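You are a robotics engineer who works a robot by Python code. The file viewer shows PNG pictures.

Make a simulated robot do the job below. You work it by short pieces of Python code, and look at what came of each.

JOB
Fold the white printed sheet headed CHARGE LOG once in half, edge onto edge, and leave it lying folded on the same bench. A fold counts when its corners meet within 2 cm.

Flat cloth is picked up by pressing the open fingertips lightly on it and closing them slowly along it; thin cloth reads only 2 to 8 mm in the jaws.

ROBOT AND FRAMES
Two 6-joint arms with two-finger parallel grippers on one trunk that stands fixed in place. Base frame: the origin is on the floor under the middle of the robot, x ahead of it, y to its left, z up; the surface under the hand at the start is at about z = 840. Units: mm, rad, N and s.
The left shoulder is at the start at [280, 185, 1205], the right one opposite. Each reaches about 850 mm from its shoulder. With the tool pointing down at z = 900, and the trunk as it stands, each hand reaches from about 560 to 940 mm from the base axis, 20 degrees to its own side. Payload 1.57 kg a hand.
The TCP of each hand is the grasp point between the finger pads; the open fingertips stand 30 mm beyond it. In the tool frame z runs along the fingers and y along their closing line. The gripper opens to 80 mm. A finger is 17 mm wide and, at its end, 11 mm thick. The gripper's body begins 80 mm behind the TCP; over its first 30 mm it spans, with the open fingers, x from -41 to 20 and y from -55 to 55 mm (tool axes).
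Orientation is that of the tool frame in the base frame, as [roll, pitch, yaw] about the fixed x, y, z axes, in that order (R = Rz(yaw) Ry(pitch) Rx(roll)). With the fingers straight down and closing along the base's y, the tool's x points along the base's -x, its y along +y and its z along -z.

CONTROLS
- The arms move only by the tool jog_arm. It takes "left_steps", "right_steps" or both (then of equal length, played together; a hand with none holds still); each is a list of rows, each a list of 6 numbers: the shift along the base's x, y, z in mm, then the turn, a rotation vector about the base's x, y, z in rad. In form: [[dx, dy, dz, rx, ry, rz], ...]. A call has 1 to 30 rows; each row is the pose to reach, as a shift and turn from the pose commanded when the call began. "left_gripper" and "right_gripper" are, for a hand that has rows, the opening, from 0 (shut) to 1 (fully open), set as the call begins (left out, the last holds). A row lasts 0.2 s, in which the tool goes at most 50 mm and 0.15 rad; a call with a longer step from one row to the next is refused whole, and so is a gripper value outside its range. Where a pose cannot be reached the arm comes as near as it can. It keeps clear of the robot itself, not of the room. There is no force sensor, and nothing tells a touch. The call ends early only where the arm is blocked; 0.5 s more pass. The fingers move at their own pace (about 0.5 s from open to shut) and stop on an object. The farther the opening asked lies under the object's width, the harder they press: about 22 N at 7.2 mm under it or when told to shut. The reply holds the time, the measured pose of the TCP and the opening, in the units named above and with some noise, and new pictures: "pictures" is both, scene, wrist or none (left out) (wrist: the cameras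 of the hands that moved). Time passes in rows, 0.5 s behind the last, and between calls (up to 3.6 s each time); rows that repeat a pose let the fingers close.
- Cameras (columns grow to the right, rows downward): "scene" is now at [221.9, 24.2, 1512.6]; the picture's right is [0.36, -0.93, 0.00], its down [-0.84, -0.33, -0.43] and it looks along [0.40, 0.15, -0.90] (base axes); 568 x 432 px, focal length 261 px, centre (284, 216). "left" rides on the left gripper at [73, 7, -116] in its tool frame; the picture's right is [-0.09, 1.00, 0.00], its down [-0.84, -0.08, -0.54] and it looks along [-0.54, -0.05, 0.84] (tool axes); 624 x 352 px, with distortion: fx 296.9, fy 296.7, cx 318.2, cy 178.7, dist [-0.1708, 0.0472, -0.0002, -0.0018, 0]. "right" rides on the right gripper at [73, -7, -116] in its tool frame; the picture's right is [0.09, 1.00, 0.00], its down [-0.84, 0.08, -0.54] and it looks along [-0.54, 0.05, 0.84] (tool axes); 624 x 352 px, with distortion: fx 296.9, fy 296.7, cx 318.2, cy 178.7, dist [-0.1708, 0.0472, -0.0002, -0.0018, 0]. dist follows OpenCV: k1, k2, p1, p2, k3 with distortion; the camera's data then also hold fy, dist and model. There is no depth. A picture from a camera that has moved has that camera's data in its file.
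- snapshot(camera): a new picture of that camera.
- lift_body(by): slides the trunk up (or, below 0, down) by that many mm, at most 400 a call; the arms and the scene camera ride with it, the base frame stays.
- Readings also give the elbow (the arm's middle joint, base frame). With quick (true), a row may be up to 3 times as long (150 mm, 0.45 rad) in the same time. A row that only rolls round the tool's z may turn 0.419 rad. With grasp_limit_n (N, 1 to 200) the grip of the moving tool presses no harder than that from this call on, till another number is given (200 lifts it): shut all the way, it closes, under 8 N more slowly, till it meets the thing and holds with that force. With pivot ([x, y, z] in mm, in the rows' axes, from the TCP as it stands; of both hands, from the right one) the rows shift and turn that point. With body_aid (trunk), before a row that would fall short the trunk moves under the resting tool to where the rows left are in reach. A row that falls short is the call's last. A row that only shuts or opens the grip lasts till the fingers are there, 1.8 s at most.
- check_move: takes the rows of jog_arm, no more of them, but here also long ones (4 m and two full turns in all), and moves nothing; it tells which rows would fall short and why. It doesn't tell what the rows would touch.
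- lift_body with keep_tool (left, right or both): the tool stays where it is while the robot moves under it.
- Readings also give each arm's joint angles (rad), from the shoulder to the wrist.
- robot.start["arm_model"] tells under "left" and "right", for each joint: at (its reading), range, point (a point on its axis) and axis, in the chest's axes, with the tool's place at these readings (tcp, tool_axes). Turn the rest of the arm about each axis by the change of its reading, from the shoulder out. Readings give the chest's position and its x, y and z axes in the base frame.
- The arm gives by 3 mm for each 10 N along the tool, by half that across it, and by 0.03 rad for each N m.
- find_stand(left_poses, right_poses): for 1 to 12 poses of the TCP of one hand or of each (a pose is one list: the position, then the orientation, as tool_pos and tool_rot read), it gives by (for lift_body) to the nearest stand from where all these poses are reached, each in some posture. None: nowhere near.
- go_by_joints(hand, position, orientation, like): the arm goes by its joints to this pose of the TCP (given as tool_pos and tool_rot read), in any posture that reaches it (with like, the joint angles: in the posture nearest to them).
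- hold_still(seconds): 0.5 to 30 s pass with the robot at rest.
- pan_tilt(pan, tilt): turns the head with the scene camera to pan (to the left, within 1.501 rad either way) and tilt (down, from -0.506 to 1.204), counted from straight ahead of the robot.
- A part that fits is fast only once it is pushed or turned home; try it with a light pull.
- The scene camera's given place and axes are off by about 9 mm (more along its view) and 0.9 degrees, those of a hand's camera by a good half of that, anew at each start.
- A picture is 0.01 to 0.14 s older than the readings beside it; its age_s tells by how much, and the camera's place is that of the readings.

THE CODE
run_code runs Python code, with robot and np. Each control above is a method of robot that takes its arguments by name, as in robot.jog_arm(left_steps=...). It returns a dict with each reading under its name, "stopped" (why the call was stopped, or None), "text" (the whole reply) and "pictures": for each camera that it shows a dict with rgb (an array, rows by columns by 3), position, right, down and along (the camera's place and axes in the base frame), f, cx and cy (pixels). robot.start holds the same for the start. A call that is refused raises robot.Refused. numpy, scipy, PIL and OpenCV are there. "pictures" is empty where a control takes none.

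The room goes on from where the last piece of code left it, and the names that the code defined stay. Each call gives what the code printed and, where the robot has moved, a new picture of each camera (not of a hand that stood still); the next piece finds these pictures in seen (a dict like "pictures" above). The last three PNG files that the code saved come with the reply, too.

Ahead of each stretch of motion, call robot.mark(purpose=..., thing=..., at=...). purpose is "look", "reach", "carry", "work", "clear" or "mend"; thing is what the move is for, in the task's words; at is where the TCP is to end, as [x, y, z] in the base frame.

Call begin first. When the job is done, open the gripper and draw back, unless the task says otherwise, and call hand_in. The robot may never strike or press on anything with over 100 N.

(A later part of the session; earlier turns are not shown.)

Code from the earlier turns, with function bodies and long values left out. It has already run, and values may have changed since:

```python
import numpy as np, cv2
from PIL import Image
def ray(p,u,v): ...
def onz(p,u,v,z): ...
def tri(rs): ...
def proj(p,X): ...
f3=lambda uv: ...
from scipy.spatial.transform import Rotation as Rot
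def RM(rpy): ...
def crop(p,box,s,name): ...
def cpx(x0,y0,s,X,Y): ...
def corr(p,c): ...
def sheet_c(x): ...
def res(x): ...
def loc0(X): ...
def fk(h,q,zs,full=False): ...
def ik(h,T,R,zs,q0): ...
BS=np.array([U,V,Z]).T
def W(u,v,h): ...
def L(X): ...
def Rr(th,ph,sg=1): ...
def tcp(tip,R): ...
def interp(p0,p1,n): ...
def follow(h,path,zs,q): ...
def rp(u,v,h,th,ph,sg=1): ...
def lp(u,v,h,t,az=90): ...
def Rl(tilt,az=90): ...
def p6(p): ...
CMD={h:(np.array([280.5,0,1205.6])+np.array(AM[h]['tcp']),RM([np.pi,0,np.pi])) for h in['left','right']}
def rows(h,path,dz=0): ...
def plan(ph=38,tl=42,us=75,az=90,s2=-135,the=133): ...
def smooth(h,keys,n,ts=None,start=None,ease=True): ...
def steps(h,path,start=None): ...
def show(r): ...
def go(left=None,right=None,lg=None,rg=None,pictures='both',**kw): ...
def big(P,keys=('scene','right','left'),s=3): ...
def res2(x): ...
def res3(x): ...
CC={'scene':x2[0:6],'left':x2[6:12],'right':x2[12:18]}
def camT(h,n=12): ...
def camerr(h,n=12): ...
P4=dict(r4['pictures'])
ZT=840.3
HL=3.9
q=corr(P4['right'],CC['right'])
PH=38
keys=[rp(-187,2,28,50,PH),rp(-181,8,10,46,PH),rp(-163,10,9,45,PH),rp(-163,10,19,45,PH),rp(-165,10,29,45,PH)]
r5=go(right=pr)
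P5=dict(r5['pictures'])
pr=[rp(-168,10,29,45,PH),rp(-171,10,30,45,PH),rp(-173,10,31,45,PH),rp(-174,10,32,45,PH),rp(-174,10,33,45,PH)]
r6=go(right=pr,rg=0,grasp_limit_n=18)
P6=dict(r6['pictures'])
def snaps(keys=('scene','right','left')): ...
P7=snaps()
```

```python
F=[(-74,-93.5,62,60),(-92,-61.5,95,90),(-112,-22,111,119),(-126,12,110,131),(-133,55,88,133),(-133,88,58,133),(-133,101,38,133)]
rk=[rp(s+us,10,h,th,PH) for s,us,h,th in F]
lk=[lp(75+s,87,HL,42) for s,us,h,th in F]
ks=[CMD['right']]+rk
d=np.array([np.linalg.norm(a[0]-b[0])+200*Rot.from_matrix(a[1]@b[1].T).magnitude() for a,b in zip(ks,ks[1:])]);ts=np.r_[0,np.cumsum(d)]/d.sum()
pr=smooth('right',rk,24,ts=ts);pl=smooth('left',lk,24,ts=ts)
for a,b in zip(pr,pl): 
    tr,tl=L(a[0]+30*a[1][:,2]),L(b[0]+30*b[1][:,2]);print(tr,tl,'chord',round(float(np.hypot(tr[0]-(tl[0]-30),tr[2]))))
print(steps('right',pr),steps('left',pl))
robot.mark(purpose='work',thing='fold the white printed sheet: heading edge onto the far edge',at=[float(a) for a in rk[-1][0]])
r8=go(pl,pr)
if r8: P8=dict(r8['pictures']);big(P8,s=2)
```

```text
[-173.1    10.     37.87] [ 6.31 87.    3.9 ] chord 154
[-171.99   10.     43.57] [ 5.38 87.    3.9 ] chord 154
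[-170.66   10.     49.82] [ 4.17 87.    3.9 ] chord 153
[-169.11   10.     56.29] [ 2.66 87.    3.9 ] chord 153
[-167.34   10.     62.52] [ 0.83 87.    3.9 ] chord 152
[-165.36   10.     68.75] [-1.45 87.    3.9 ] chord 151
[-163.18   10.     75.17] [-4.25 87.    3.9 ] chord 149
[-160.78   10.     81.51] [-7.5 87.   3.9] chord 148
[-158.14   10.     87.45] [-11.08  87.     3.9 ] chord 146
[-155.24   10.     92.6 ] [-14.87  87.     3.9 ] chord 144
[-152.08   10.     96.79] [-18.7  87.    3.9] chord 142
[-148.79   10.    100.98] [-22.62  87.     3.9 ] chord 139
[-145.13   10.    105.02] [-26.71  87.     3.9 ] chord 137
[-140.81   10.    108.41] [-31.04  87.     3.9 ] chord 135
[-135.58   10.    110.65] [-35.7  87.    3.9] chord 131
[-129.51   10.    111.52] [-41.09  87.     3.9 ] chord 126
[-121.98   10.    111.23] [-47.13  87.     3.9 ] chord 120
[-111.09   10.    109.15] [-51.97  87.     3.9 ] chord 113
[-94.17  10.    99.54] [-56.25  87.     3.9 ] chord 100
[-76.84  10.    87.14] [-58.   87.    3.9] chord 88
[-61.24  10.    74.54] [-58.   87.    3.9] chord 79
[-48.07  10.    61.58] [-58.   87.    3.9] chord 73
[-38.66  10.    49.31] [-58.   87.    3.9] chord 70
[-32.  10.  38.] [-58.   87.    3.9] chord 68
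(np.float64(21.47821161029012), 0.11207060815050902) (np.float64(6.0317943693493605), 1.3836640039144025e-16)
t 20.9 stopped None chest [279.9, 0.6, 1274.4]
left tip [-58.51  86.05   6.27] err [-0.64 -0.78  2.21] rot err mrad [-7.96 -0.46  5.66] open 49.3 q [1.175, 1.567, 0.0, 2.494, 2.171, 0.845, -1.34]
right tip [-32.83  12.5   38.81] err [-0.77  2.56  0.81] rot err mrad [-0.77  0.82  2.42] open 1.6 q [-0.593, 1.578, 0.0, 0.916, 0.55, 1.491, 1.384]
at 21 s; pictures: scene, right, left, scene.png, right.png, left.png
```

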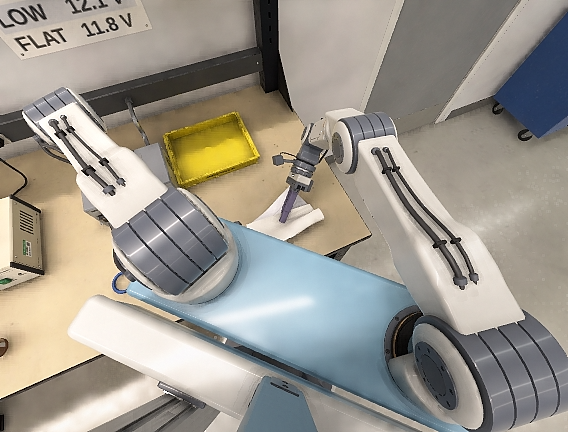

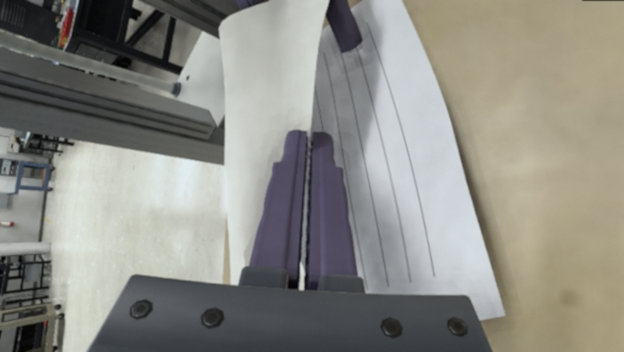

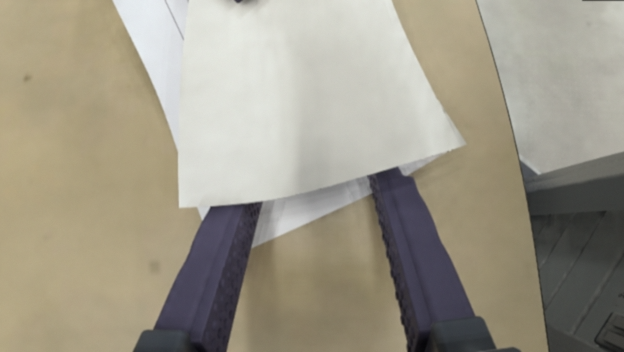

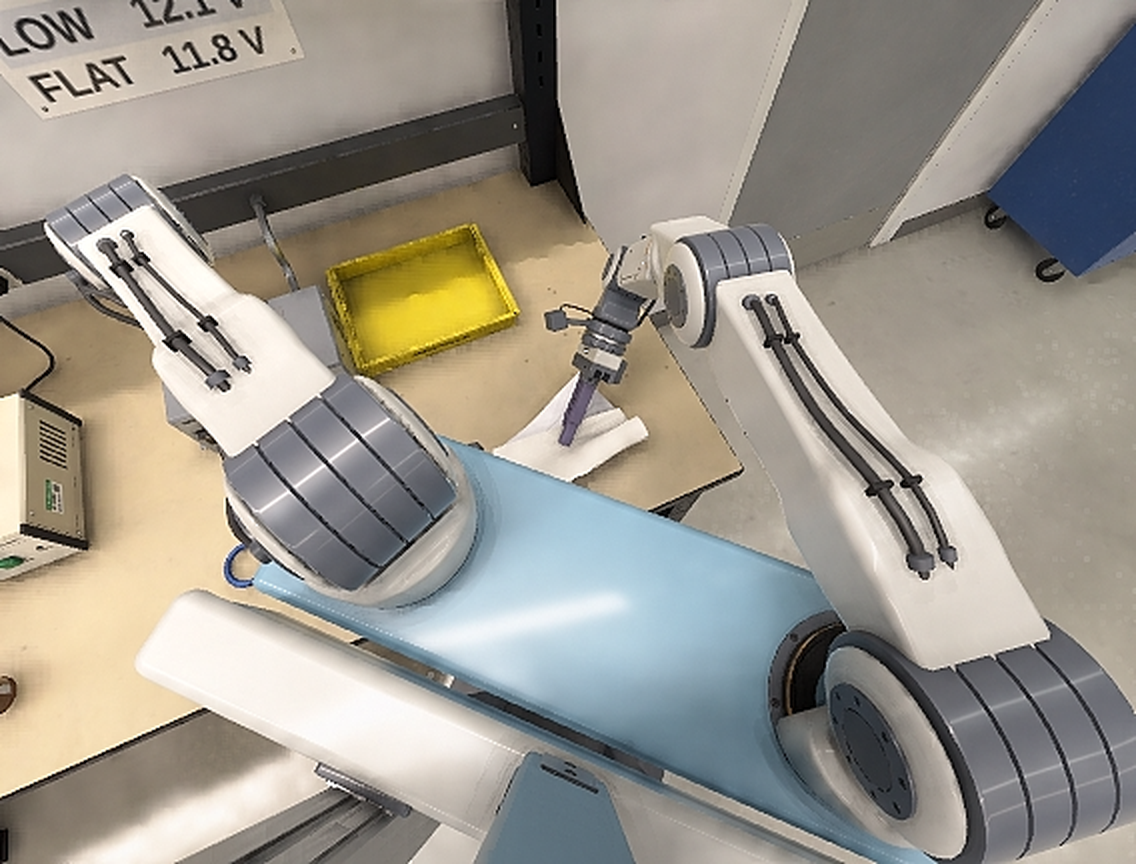

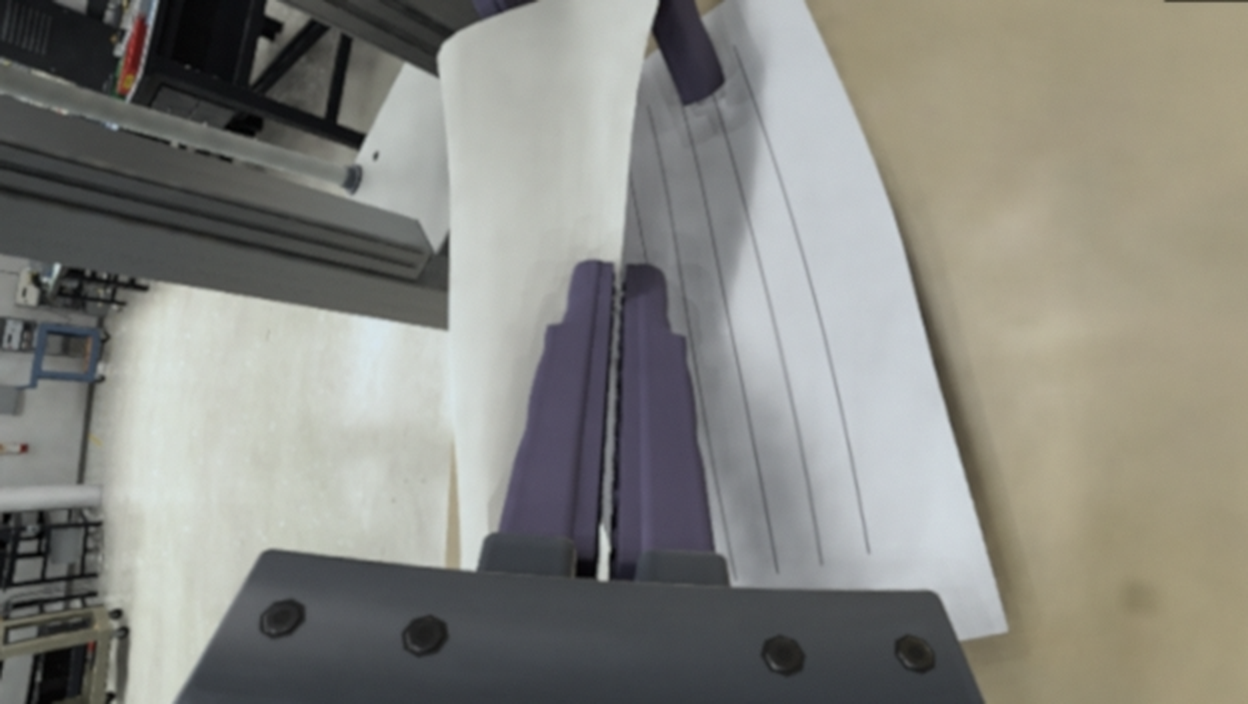

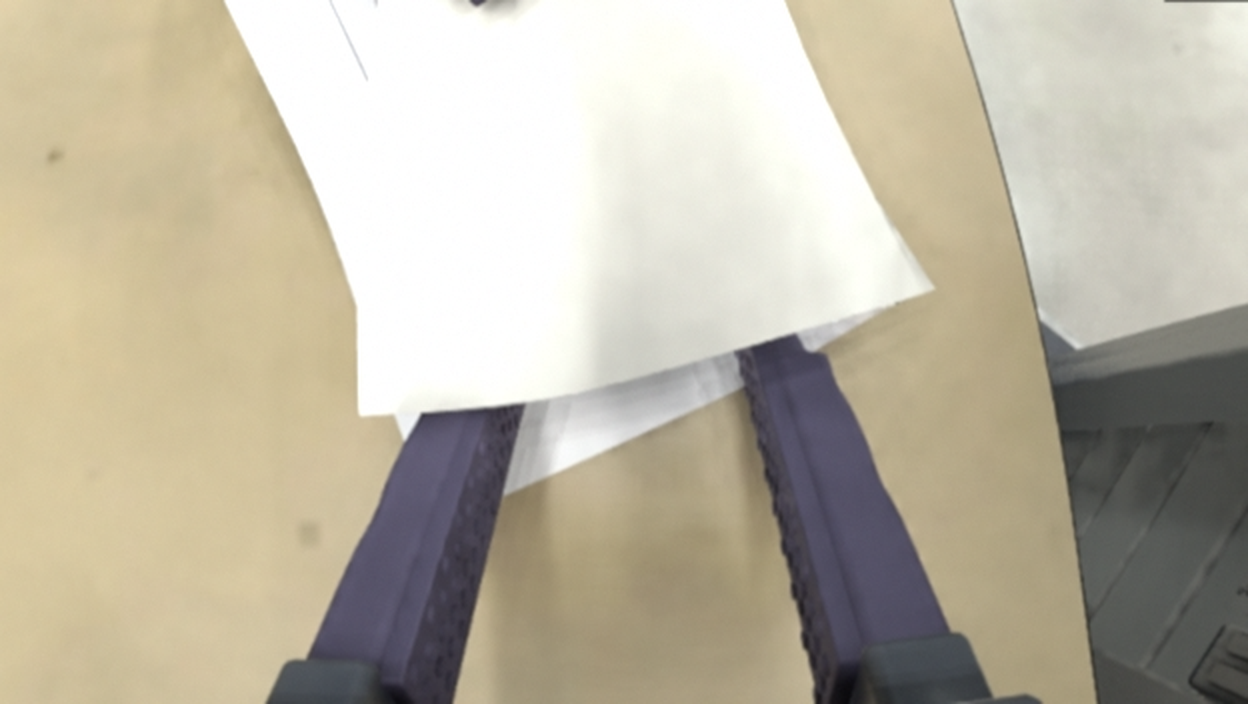

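```python
P9=snaps()
ql=corr(P9['left'],CC['left']);qr=corr(P9['right'],CC['right']);qs=corr(P9['scene'],CC['scene'])
f2=lambda uv:((uv[0]+.5)/2-.5,(uv[1]+.5)/2-.5)
for n,q,l in [('far edge L',ql,[(225,3),(300,160),(355,300),(402,435)]),('left edge',ql,[(505,494),(743,387),(880,315)]),('far edge R',qr,[(806,3),(880,180),(940,380),(1007,631)]),('right edge',qr,[(960,640)]),('bench',ql,[(952,3),(1040,320),(1095,700)])]:
    for uv in l: print(n,uv,L(onz(q,*f2(uv),ZT)),L(onz(q,*f2(uv),ZT+8)))
for n,uv in [('D',(359,415)),('top edge',(357,310)),('foldL',(934,289)),('fold',(788,3))]:
    print(n,[L(onz(ql,*f2(uv),ZT+h)) for h in (10,25,40,55)])
crop(P9['scene'],(230,170,350,260),10,'c.png')
for k in('left','right'):
    a=P9[k]['rgb'].astype(float);a=np.clip((a-90)*1.55,0,255).astype(np.uint8)
    Image.fromarray(a).resize((1872,1056),Image.LANCZOS).save(k+'.png')
```

```text
far edge L (225, 3) [ 79.97 -46.86   0.  ] [ 72.17 -38.08   8.  ]
far edge L (300, 160) [41.68 24.22  0.  ] [35.86 29.32  8.  ]
far edge L (355, 300) [19.99 72.84  0.  ] [15.3  75.41  8.  ]
far edge L (402, 435) [  5.4  112.65   0.  ] [  1.47 113.16   8.  ]
left edge (505, 494) [-23.2  129.97   0.  ] [-25.65 129.57   8.  ]
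left edge (743, 387) [-87.44 106.69   0.  ] [-86.56 107.5    8.  ]
left edge (880, 315) [-126.13   90.64    0.  ] [-123.24   92.28    8.  ]
far edge R (806, 3) [  4.4  112.96   0.  ] [  8.02 106.19   8.  ]
far edge R (880, 180) [27.83 45.36  0.  ] [30.29 41.94  8.  ]
far edge R (940, 380) [ 44.77 -11.44   0.  ] [ 46.4  -12.05   8.  ]
far edge R (1007, 631) [ 64.83 -71.85   0.  ] [ 65.46 -69.49   8.  ]
right edge (960, 640) [ 54.15 -76.5    0.  ] [ 55.31 -73.9    8.  ]
bench (952, 3) [-168.21   -8.03    0.  ] [-163.14   -1.26    8.  ]
bench (1040, 320) [-172.07   95.58    0.  ] [-166.8    96.97    8.  ]
bench (1095, 700) [-174.    197.34    0.  ] [-168.63  193.45    8.  ]
D [array([ 12.66, 107.36,  10.  ]), array([  4.02, 108.93,  25.  ]), array([ -4.62, 110.5 ,  40.  ]), array([-13.27, 112.06,  55.  ])]
top edge [array([13.46, 78.93, 10.  ]), array([ 4.73, 83.46, 25.  ]), array([-3.99, 87.98, 40.  ]), array([-12.72,  92.51,  55.  ])]
foldL [array([-137.73,   87.1 ,   10.  ]), array([-130.72,   90.77,   25.  ]), array([-123.72,   94.45,   40.  ]), array([-116.71,   98.12,   55.  ])]
fold [array([-112.54,   -1.98,   10.  ]), array([-108.16,   10.96,   25.  ]), array([-103.77,   23.91,   40.  ]), array([-99.39,  36.85,  55.  ])]
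at 21 s; pictures: c.png, left.png, right.png
```

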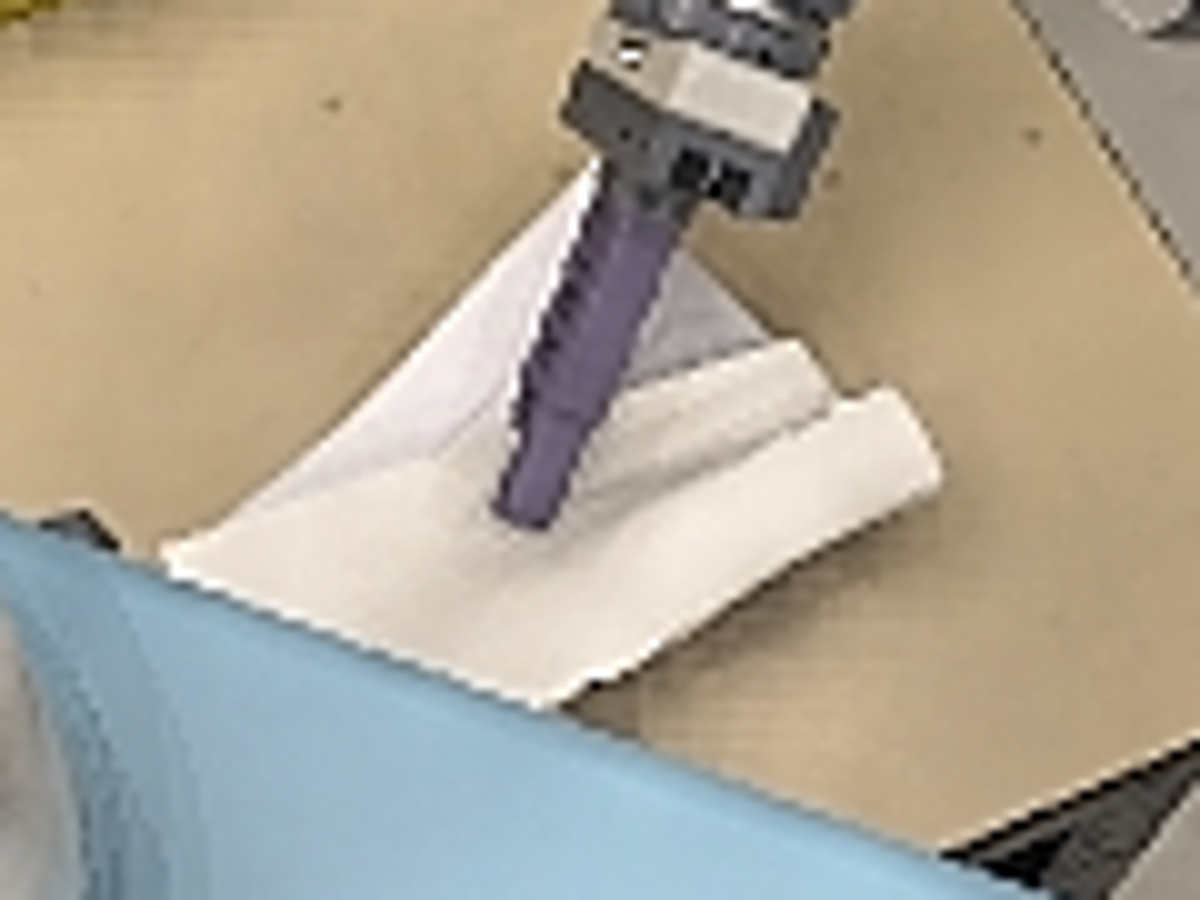

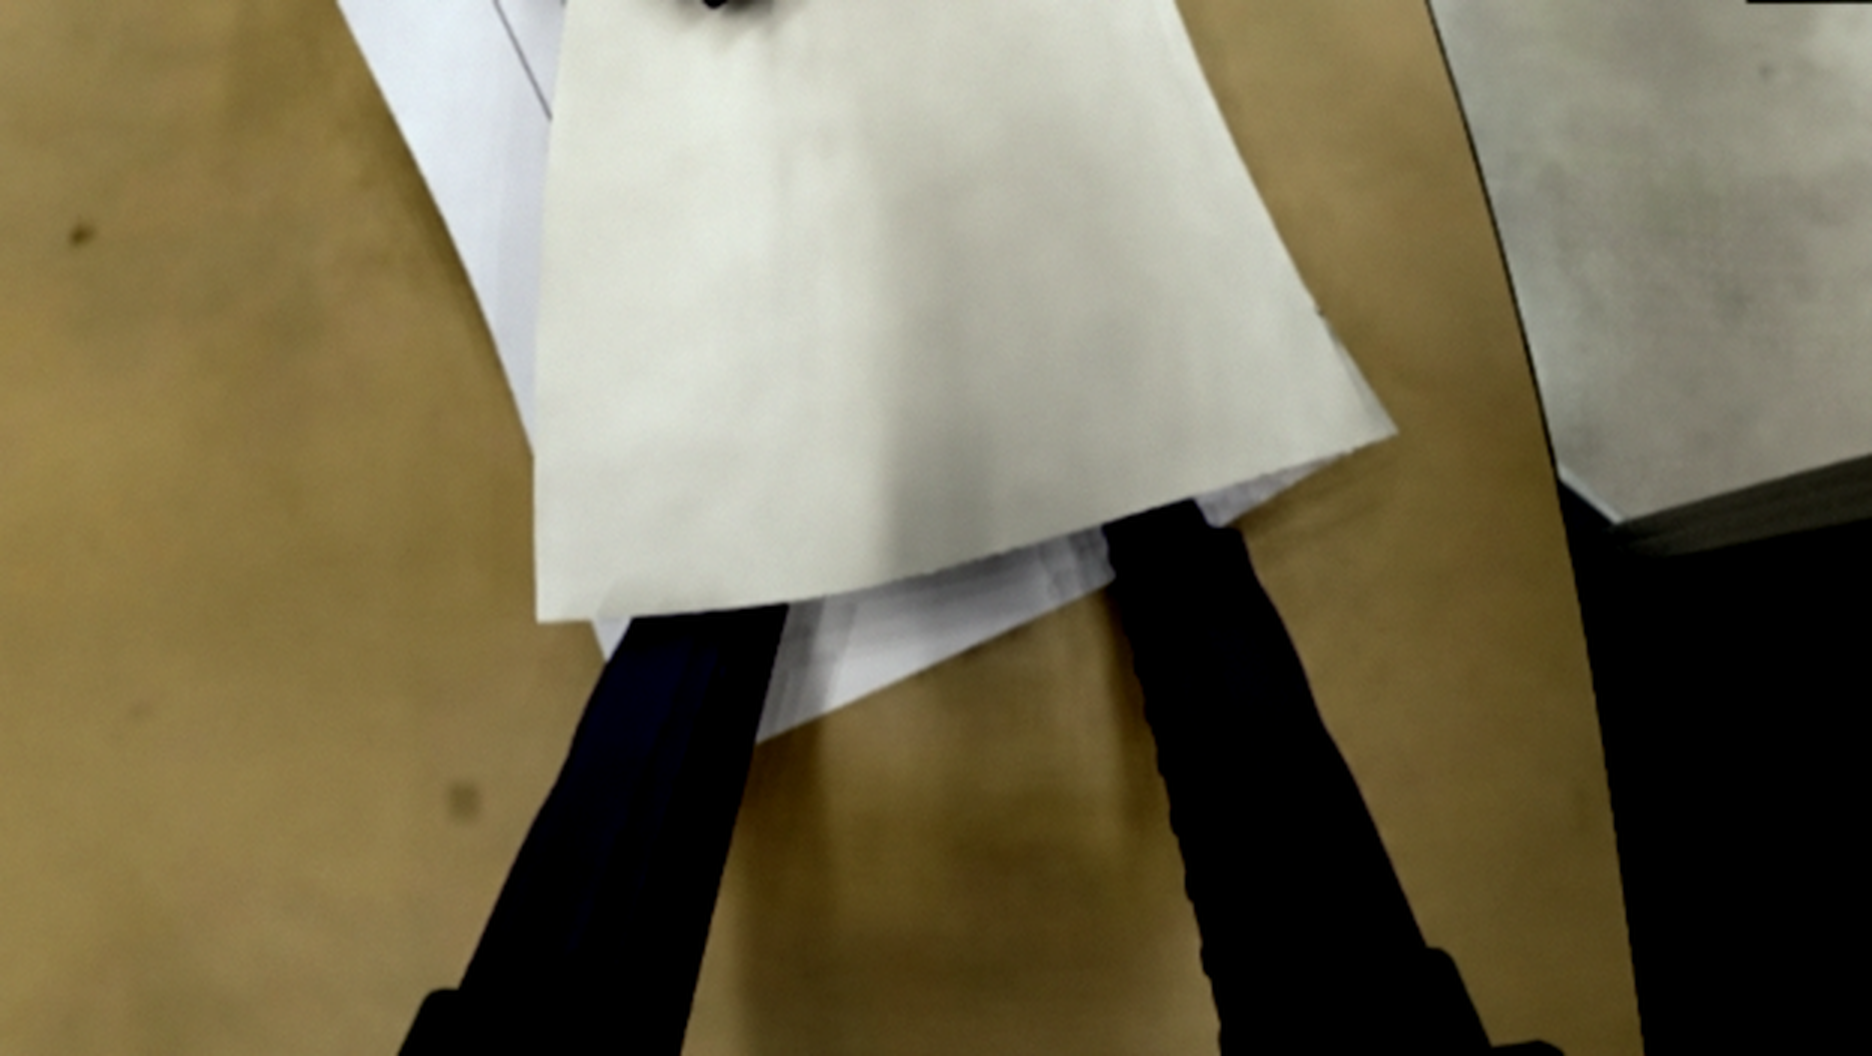

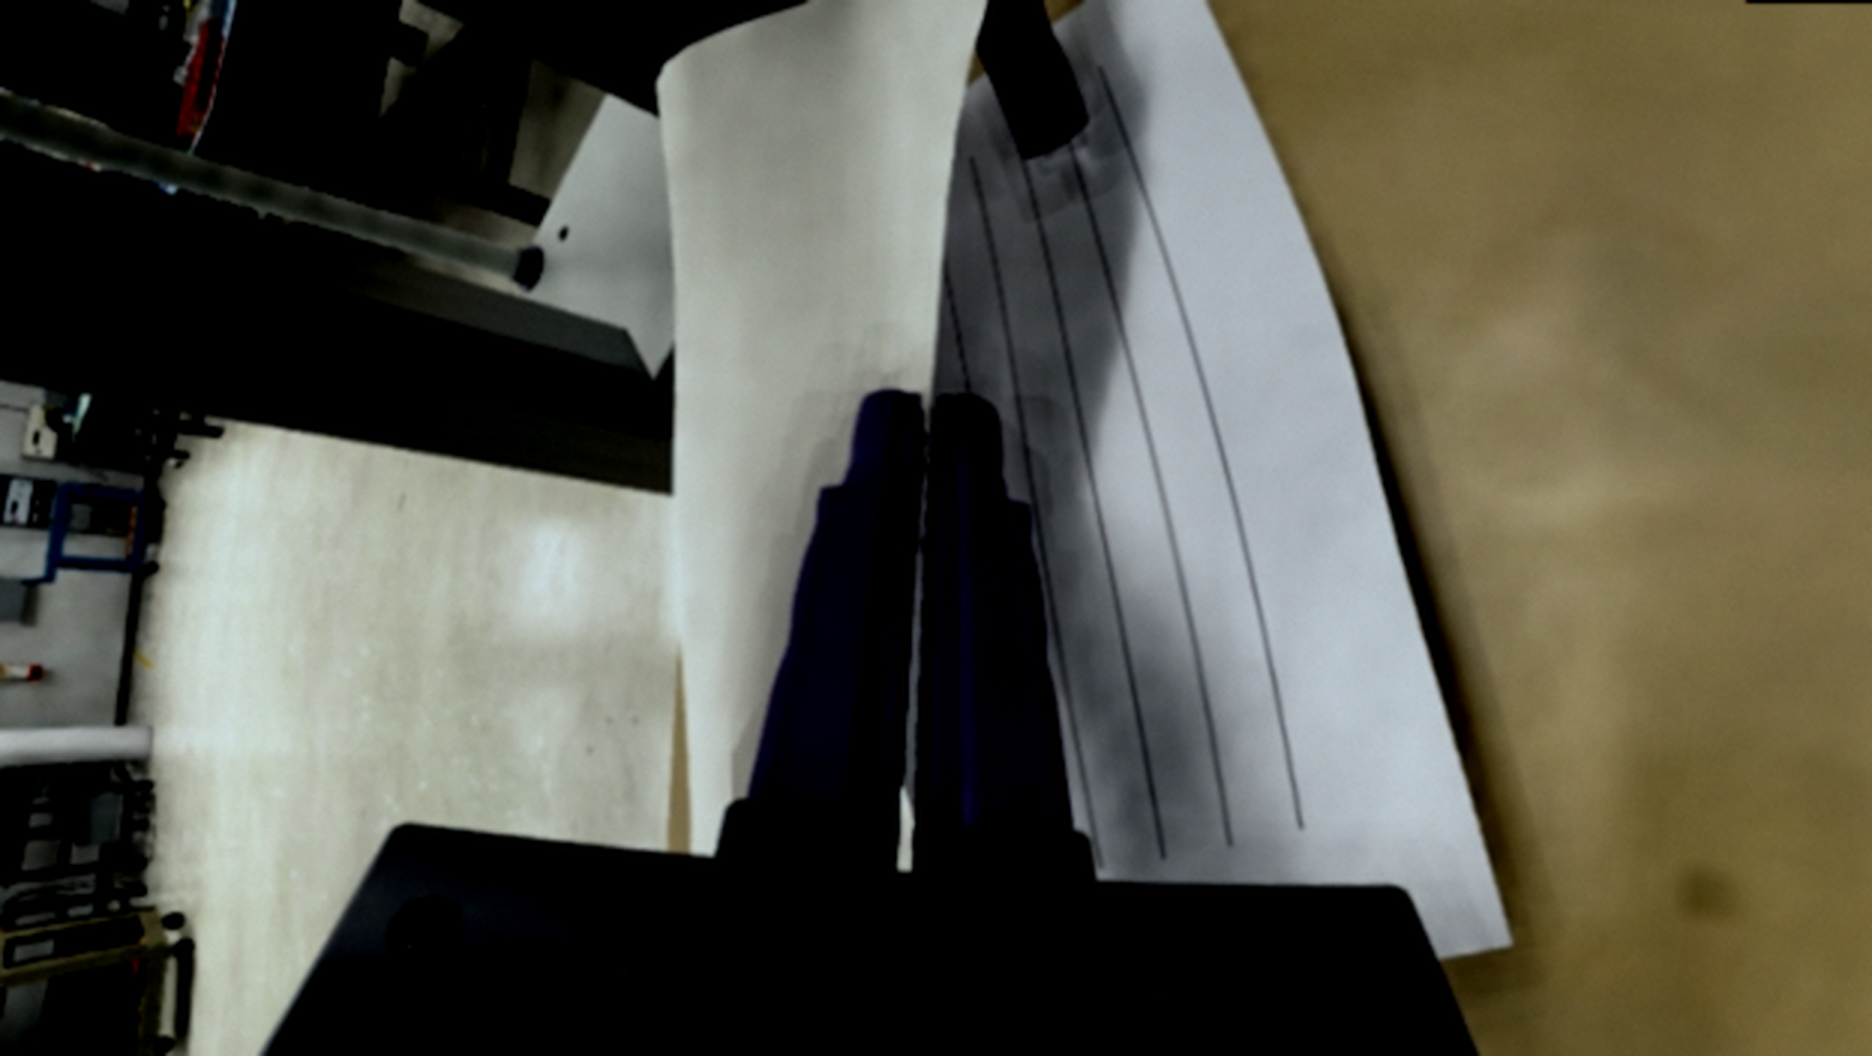

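```python
def lyaw(cu,cv,h,yaw,tilt=42,pitch=0.0):
    # pose whose two fingertip contacts are centred on (cu,cv)
    R=Rl(tilt,90+yaw);a=np.radians(90+yaw);e=BS@np.array([np.cos(a),np.sin(a),0])
    R=Rot.from_rotvec(e*pitch).as_matrix()@R
    tip=W(cu,cv,h)-e*6
    return (tcp(tip,R),R)
pl=[lyaw(-58,93,2.5,0,pitch=.003)]+[lyaw(-58,93,2.5,a,pitch=.003) for a in(-1.5,-5,-9.5,-14,-18,-20)]
robot.mark(purpose='mend',thing='lower half of the white printed sheet: turn it square again',at=[float(a) for a in pl[-1][0]])
r10=go(left=pl)
P10=snaps()
def enh(P,keys=('left','right'),s=2):
    for k in keys:
        a=P[k]['rgb'].astype(float);a=np.clip((a-40)*1.2,0,255).astype(np.uint8)
        Image.fromarray(a).resize((624*s,352*s),Image.LANCZOS).save(k+'.png')
crop(P10['scene'],(230,170,350,260),8,'c.png');enh(P10)
```

```text
t 23.0 stopped None chest [279.7, 0.4, 1274.5]
left tip [-61.21  86.12   6.59] err [-1.3  -0.97  3.91] rot err mrad [-9.05  1.31  9.27] open 49.0 q [0.988, 1.449, 0.0, 2.398, 1.906, 0.644, -1.131]
right tip [-32.86  12.58  38.8 ] err [-0.91  2.55  0.81] rot err mrad [-1.65  1.29 -3.58] open 1.6 q [-0.593, 1.58, 0.0, 0.916, 0.552, 1.491, 1.386]
at 23 s; pictures: scene, left, c.png, left.png, right.png
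```

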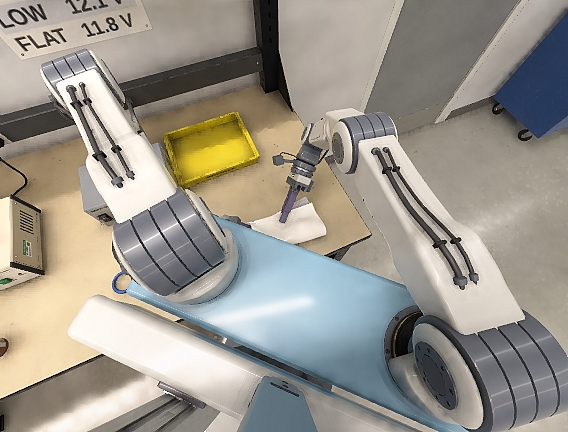

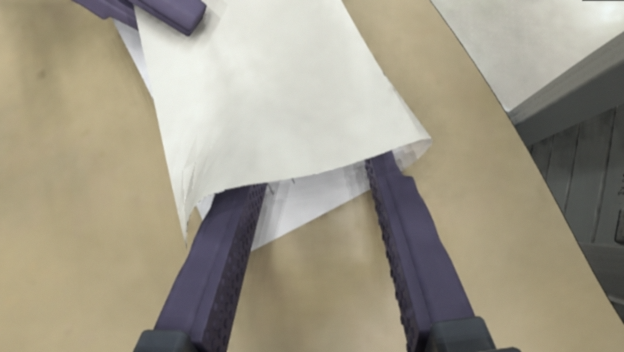

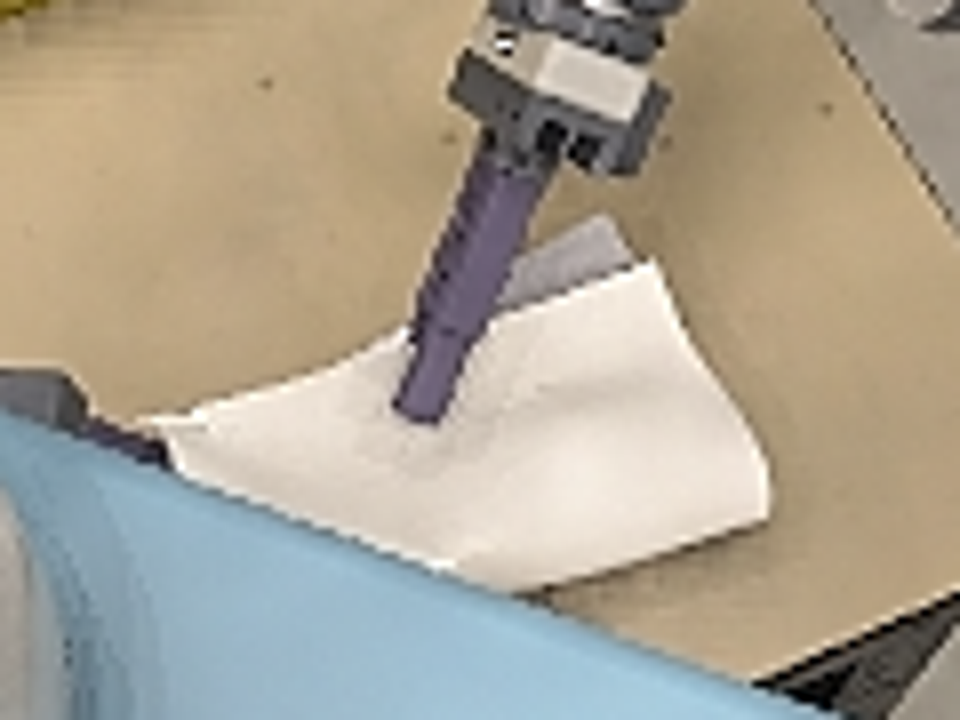

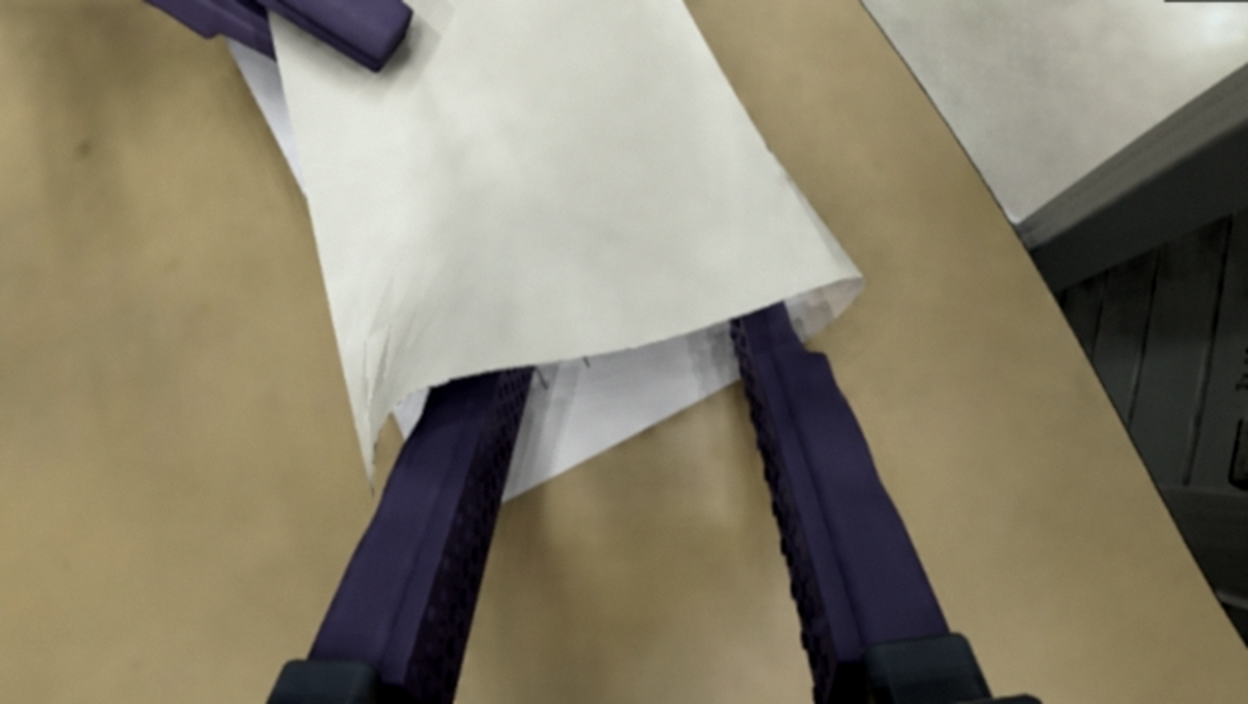

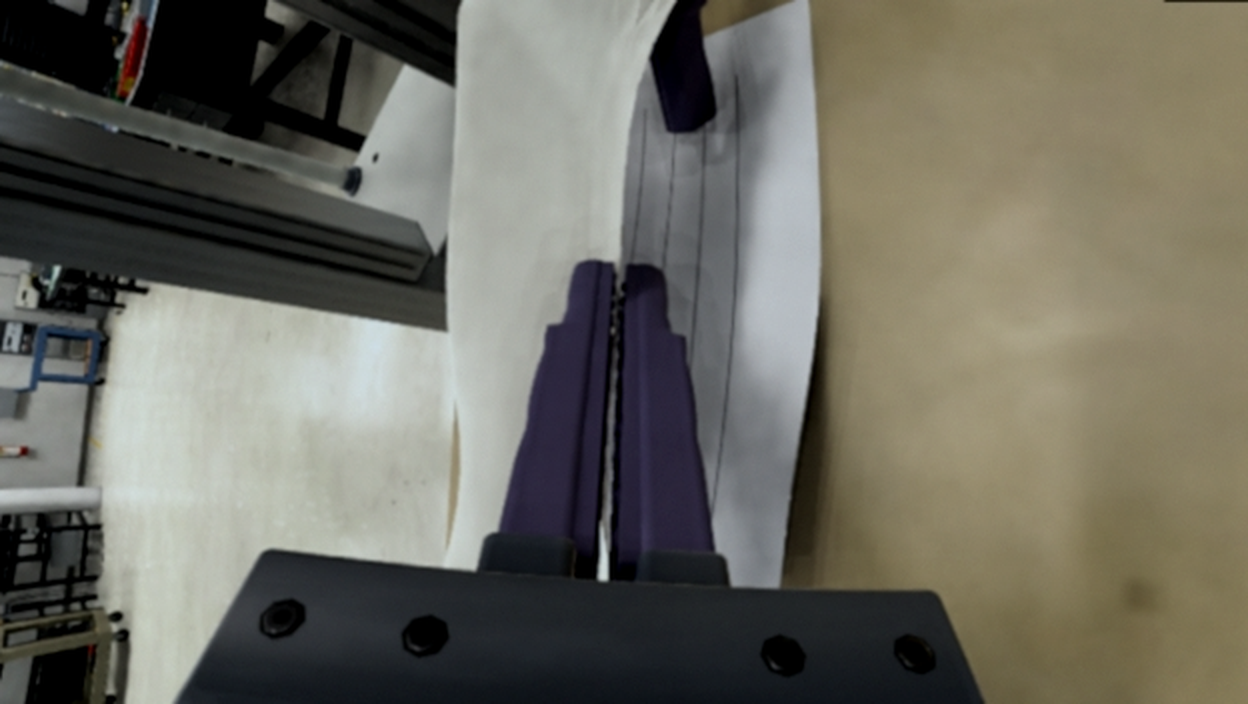

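```python
P11=snaps()
ql=corr(P11['left'],CC['left']);qr=corr(P11['right'],CC['right']);qs=corr(P11['scene'],CC['scene'])
for n,q,l in [('far edge L',ql,[(228,42),(300,185),(403,435)]),('left edge',ql,[(503,500),(738,380),(810,337)]),('far edge R',qr,[(807,2),(820,230),(805,420),(780,588)]),('left edge R',qr,[(706,36)])]:
    for uv in l: print(n,uv,[L(onz(q,*f2(uv),ZT+h)) for h in(0,10,20)])
for n,uv in [('D',(373,490)),('top edge',(308,200)),('top edge',(275,58)),('foldL',(864,282)),('fold',(685,3)),('tip',(378,70)),('tip',(411,12))]:
    print(n,[L(onz(ql,*f2(uv),ZT+h)) for h in (10,25,40,55)])
for n,uv in [('B',(605,213)),('C',(654,260)),('loop',(770,490)),('loop',(520,594)),('tipc',(417,415))]:
    print(n,[L(onz(qs,*cpx(230,170,8,*uv),ZT+h)) for h in (0,20,40,55)])
crop(P11['scene'],(230,170,350,260),10,'c.png');enh(P11,s=3)
```

```text
far edge L (228, 42) [array([ 26.64, -67.86,   0.  ]), array([ 21.04, -55.38,  10.  ]), array([ 15.43, -42.91,  20.  ])]
far edge L (300, 185) [array([14.37,  2.29,  0.  ]), array([ 9.57, 10.21, 10.  ]), array([ 4.76, 18.12, 20.  ])]
far edge L (403, 435) [array([ 7.48, 89.07,  0.  ]), array([ 3.12, 91.34, 10.  ]), array([-1.23, 93.61, 20.  ])]
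left edge (503, 500) [array([-12.13, 116.03,   0.  ]), array([-15.22, 116.55,  10.  ]), array([-18.3 , 117.06,  20.  ])]
left edge (738, 380) [array([-80.94, 112.37,   0.  ]), array([-79.55, 113.12,  10.  ]), array([-78.15, 113.87,  20.  ])]
left edge (810, 337) [array([-103.14,  109.98,    0.  ]), array([-100.3 ,  110.89,   10.  ]), array([-97.46, 111.8 ,  20.  ])]
far edge R (807, 2) [array([  4.67, 114.11,   0.  ]), array([  9.13, 105.58,  10.  ]), array([13.58, 97.04, 20.  ])]
far edge R (820, 230) [array([ 9.11, 33.59,  0.  ]), array([13.29, 30.06, 10.  ]), array([17.47, 26.52, 20.  ])]
far edge R (805, 420) [array([  6.57, -22.53,   0.  ]), array([ 10.9 , -22.58,  10.  ]), array([ 15.24, -22.63,  20.  ])]
far edge R (780, 588) [array([  2.33, -71.87,   0.  ]), array([  6.93, -68.86,  10.  ]), array([ 11.53, -65.85,  20.  ])]
left edge R (706, 36) [array([-35.51, 115.11,   0.  ]), array([-28.57, 106.52,  10.  ]), array([-21.62,  97.92,  20.  ])]
D [array([ 15.94, 101.18,  10.  ]), array([  8.06, 103.56,  25.  ]), array([  0.19, 105.94,  40.  ]), array([ -7.69, 108.31,  55.  ])]
top edge [array([ 8.44, 16.2 , 10.  ]), array([ 1.35, 27.45, 25.  ]), array([-5.75, 38.7 , 40.  ]), array([-12.84,  49.94,  55.  ])]
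top edge [array([  6.63, -38.96,  10.  ]), array([ -0.28, -21.96,  25.  ]), array([-7.18, -4.95, 40.  ]), array([-14.09,  12.05,  55.  ])]
foldL [array([-119.3 ,  104.02,   10.  ]), array([-113.06,  106.1 ,   25.  ]), array([-106.82,  108.18,   40.  ]), array([-100.57,  110.26,   55.  ])]
fold [array([-114.57,    7.99,   10.  ]), array([-108.82,   20.1 ,   25.  ]), array([-103.08,   32.2 ,   40.  ]), array([-97.33,  44.3 ,  55.  ])]
tip [array([-23.9 , -14.88,  10.  ]), array([-27.61,  -0.39,  25.  ]), array([-31.33,  14.1 ,  40.  ]), array([-35.05,  28.59,  55.  ])]
tip [array([-39.62, -30.35,  10.  ]), array([-41.69, -14.24,  25.  ]), array([-43.77,   1.87,  40.  ]), array([-45.85,  17.97,  55.  ])]
B [array([  35.69, -101.44,    0.  ]), array([ 26.07, -95.31,  20.  ]), array([ 16.45, -89.18,  40.  ]), array([  9.23, -84.58,  55.  ])]
C [array([   8.46, -110.98,    0.  ]), array([  -0.43, -104.6 ,   20.  ]), array([ -9.32, -98.21,  40.  ]), array([-15.99, -93.42,  55.  ])]
loop [array([ -99.15, -110.67,    0.  ]), array([-105.15, -104.29,   20.  ]), array([-111.16,  -97.91,   40.  ]), array([-115.66,  -93.13,   55.  ])]
loop [array([-101.87,   -4.95,    0.  ]), array([-107.81,   -1.41,   20.  ]), array([-113.74,    2.13,   40.  ]), array([-118.19,    4.78,   55.  ])]
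tipc [array([-19.34,   3.54,   0.  ]), array([-27.49,   6.86,  20.  ]), array([-35.63,  10.17,  40.  ]), array([-41.74,  12.66,  55.  ])]
at 23 s; pictures: c.png, left.png, right.png
```

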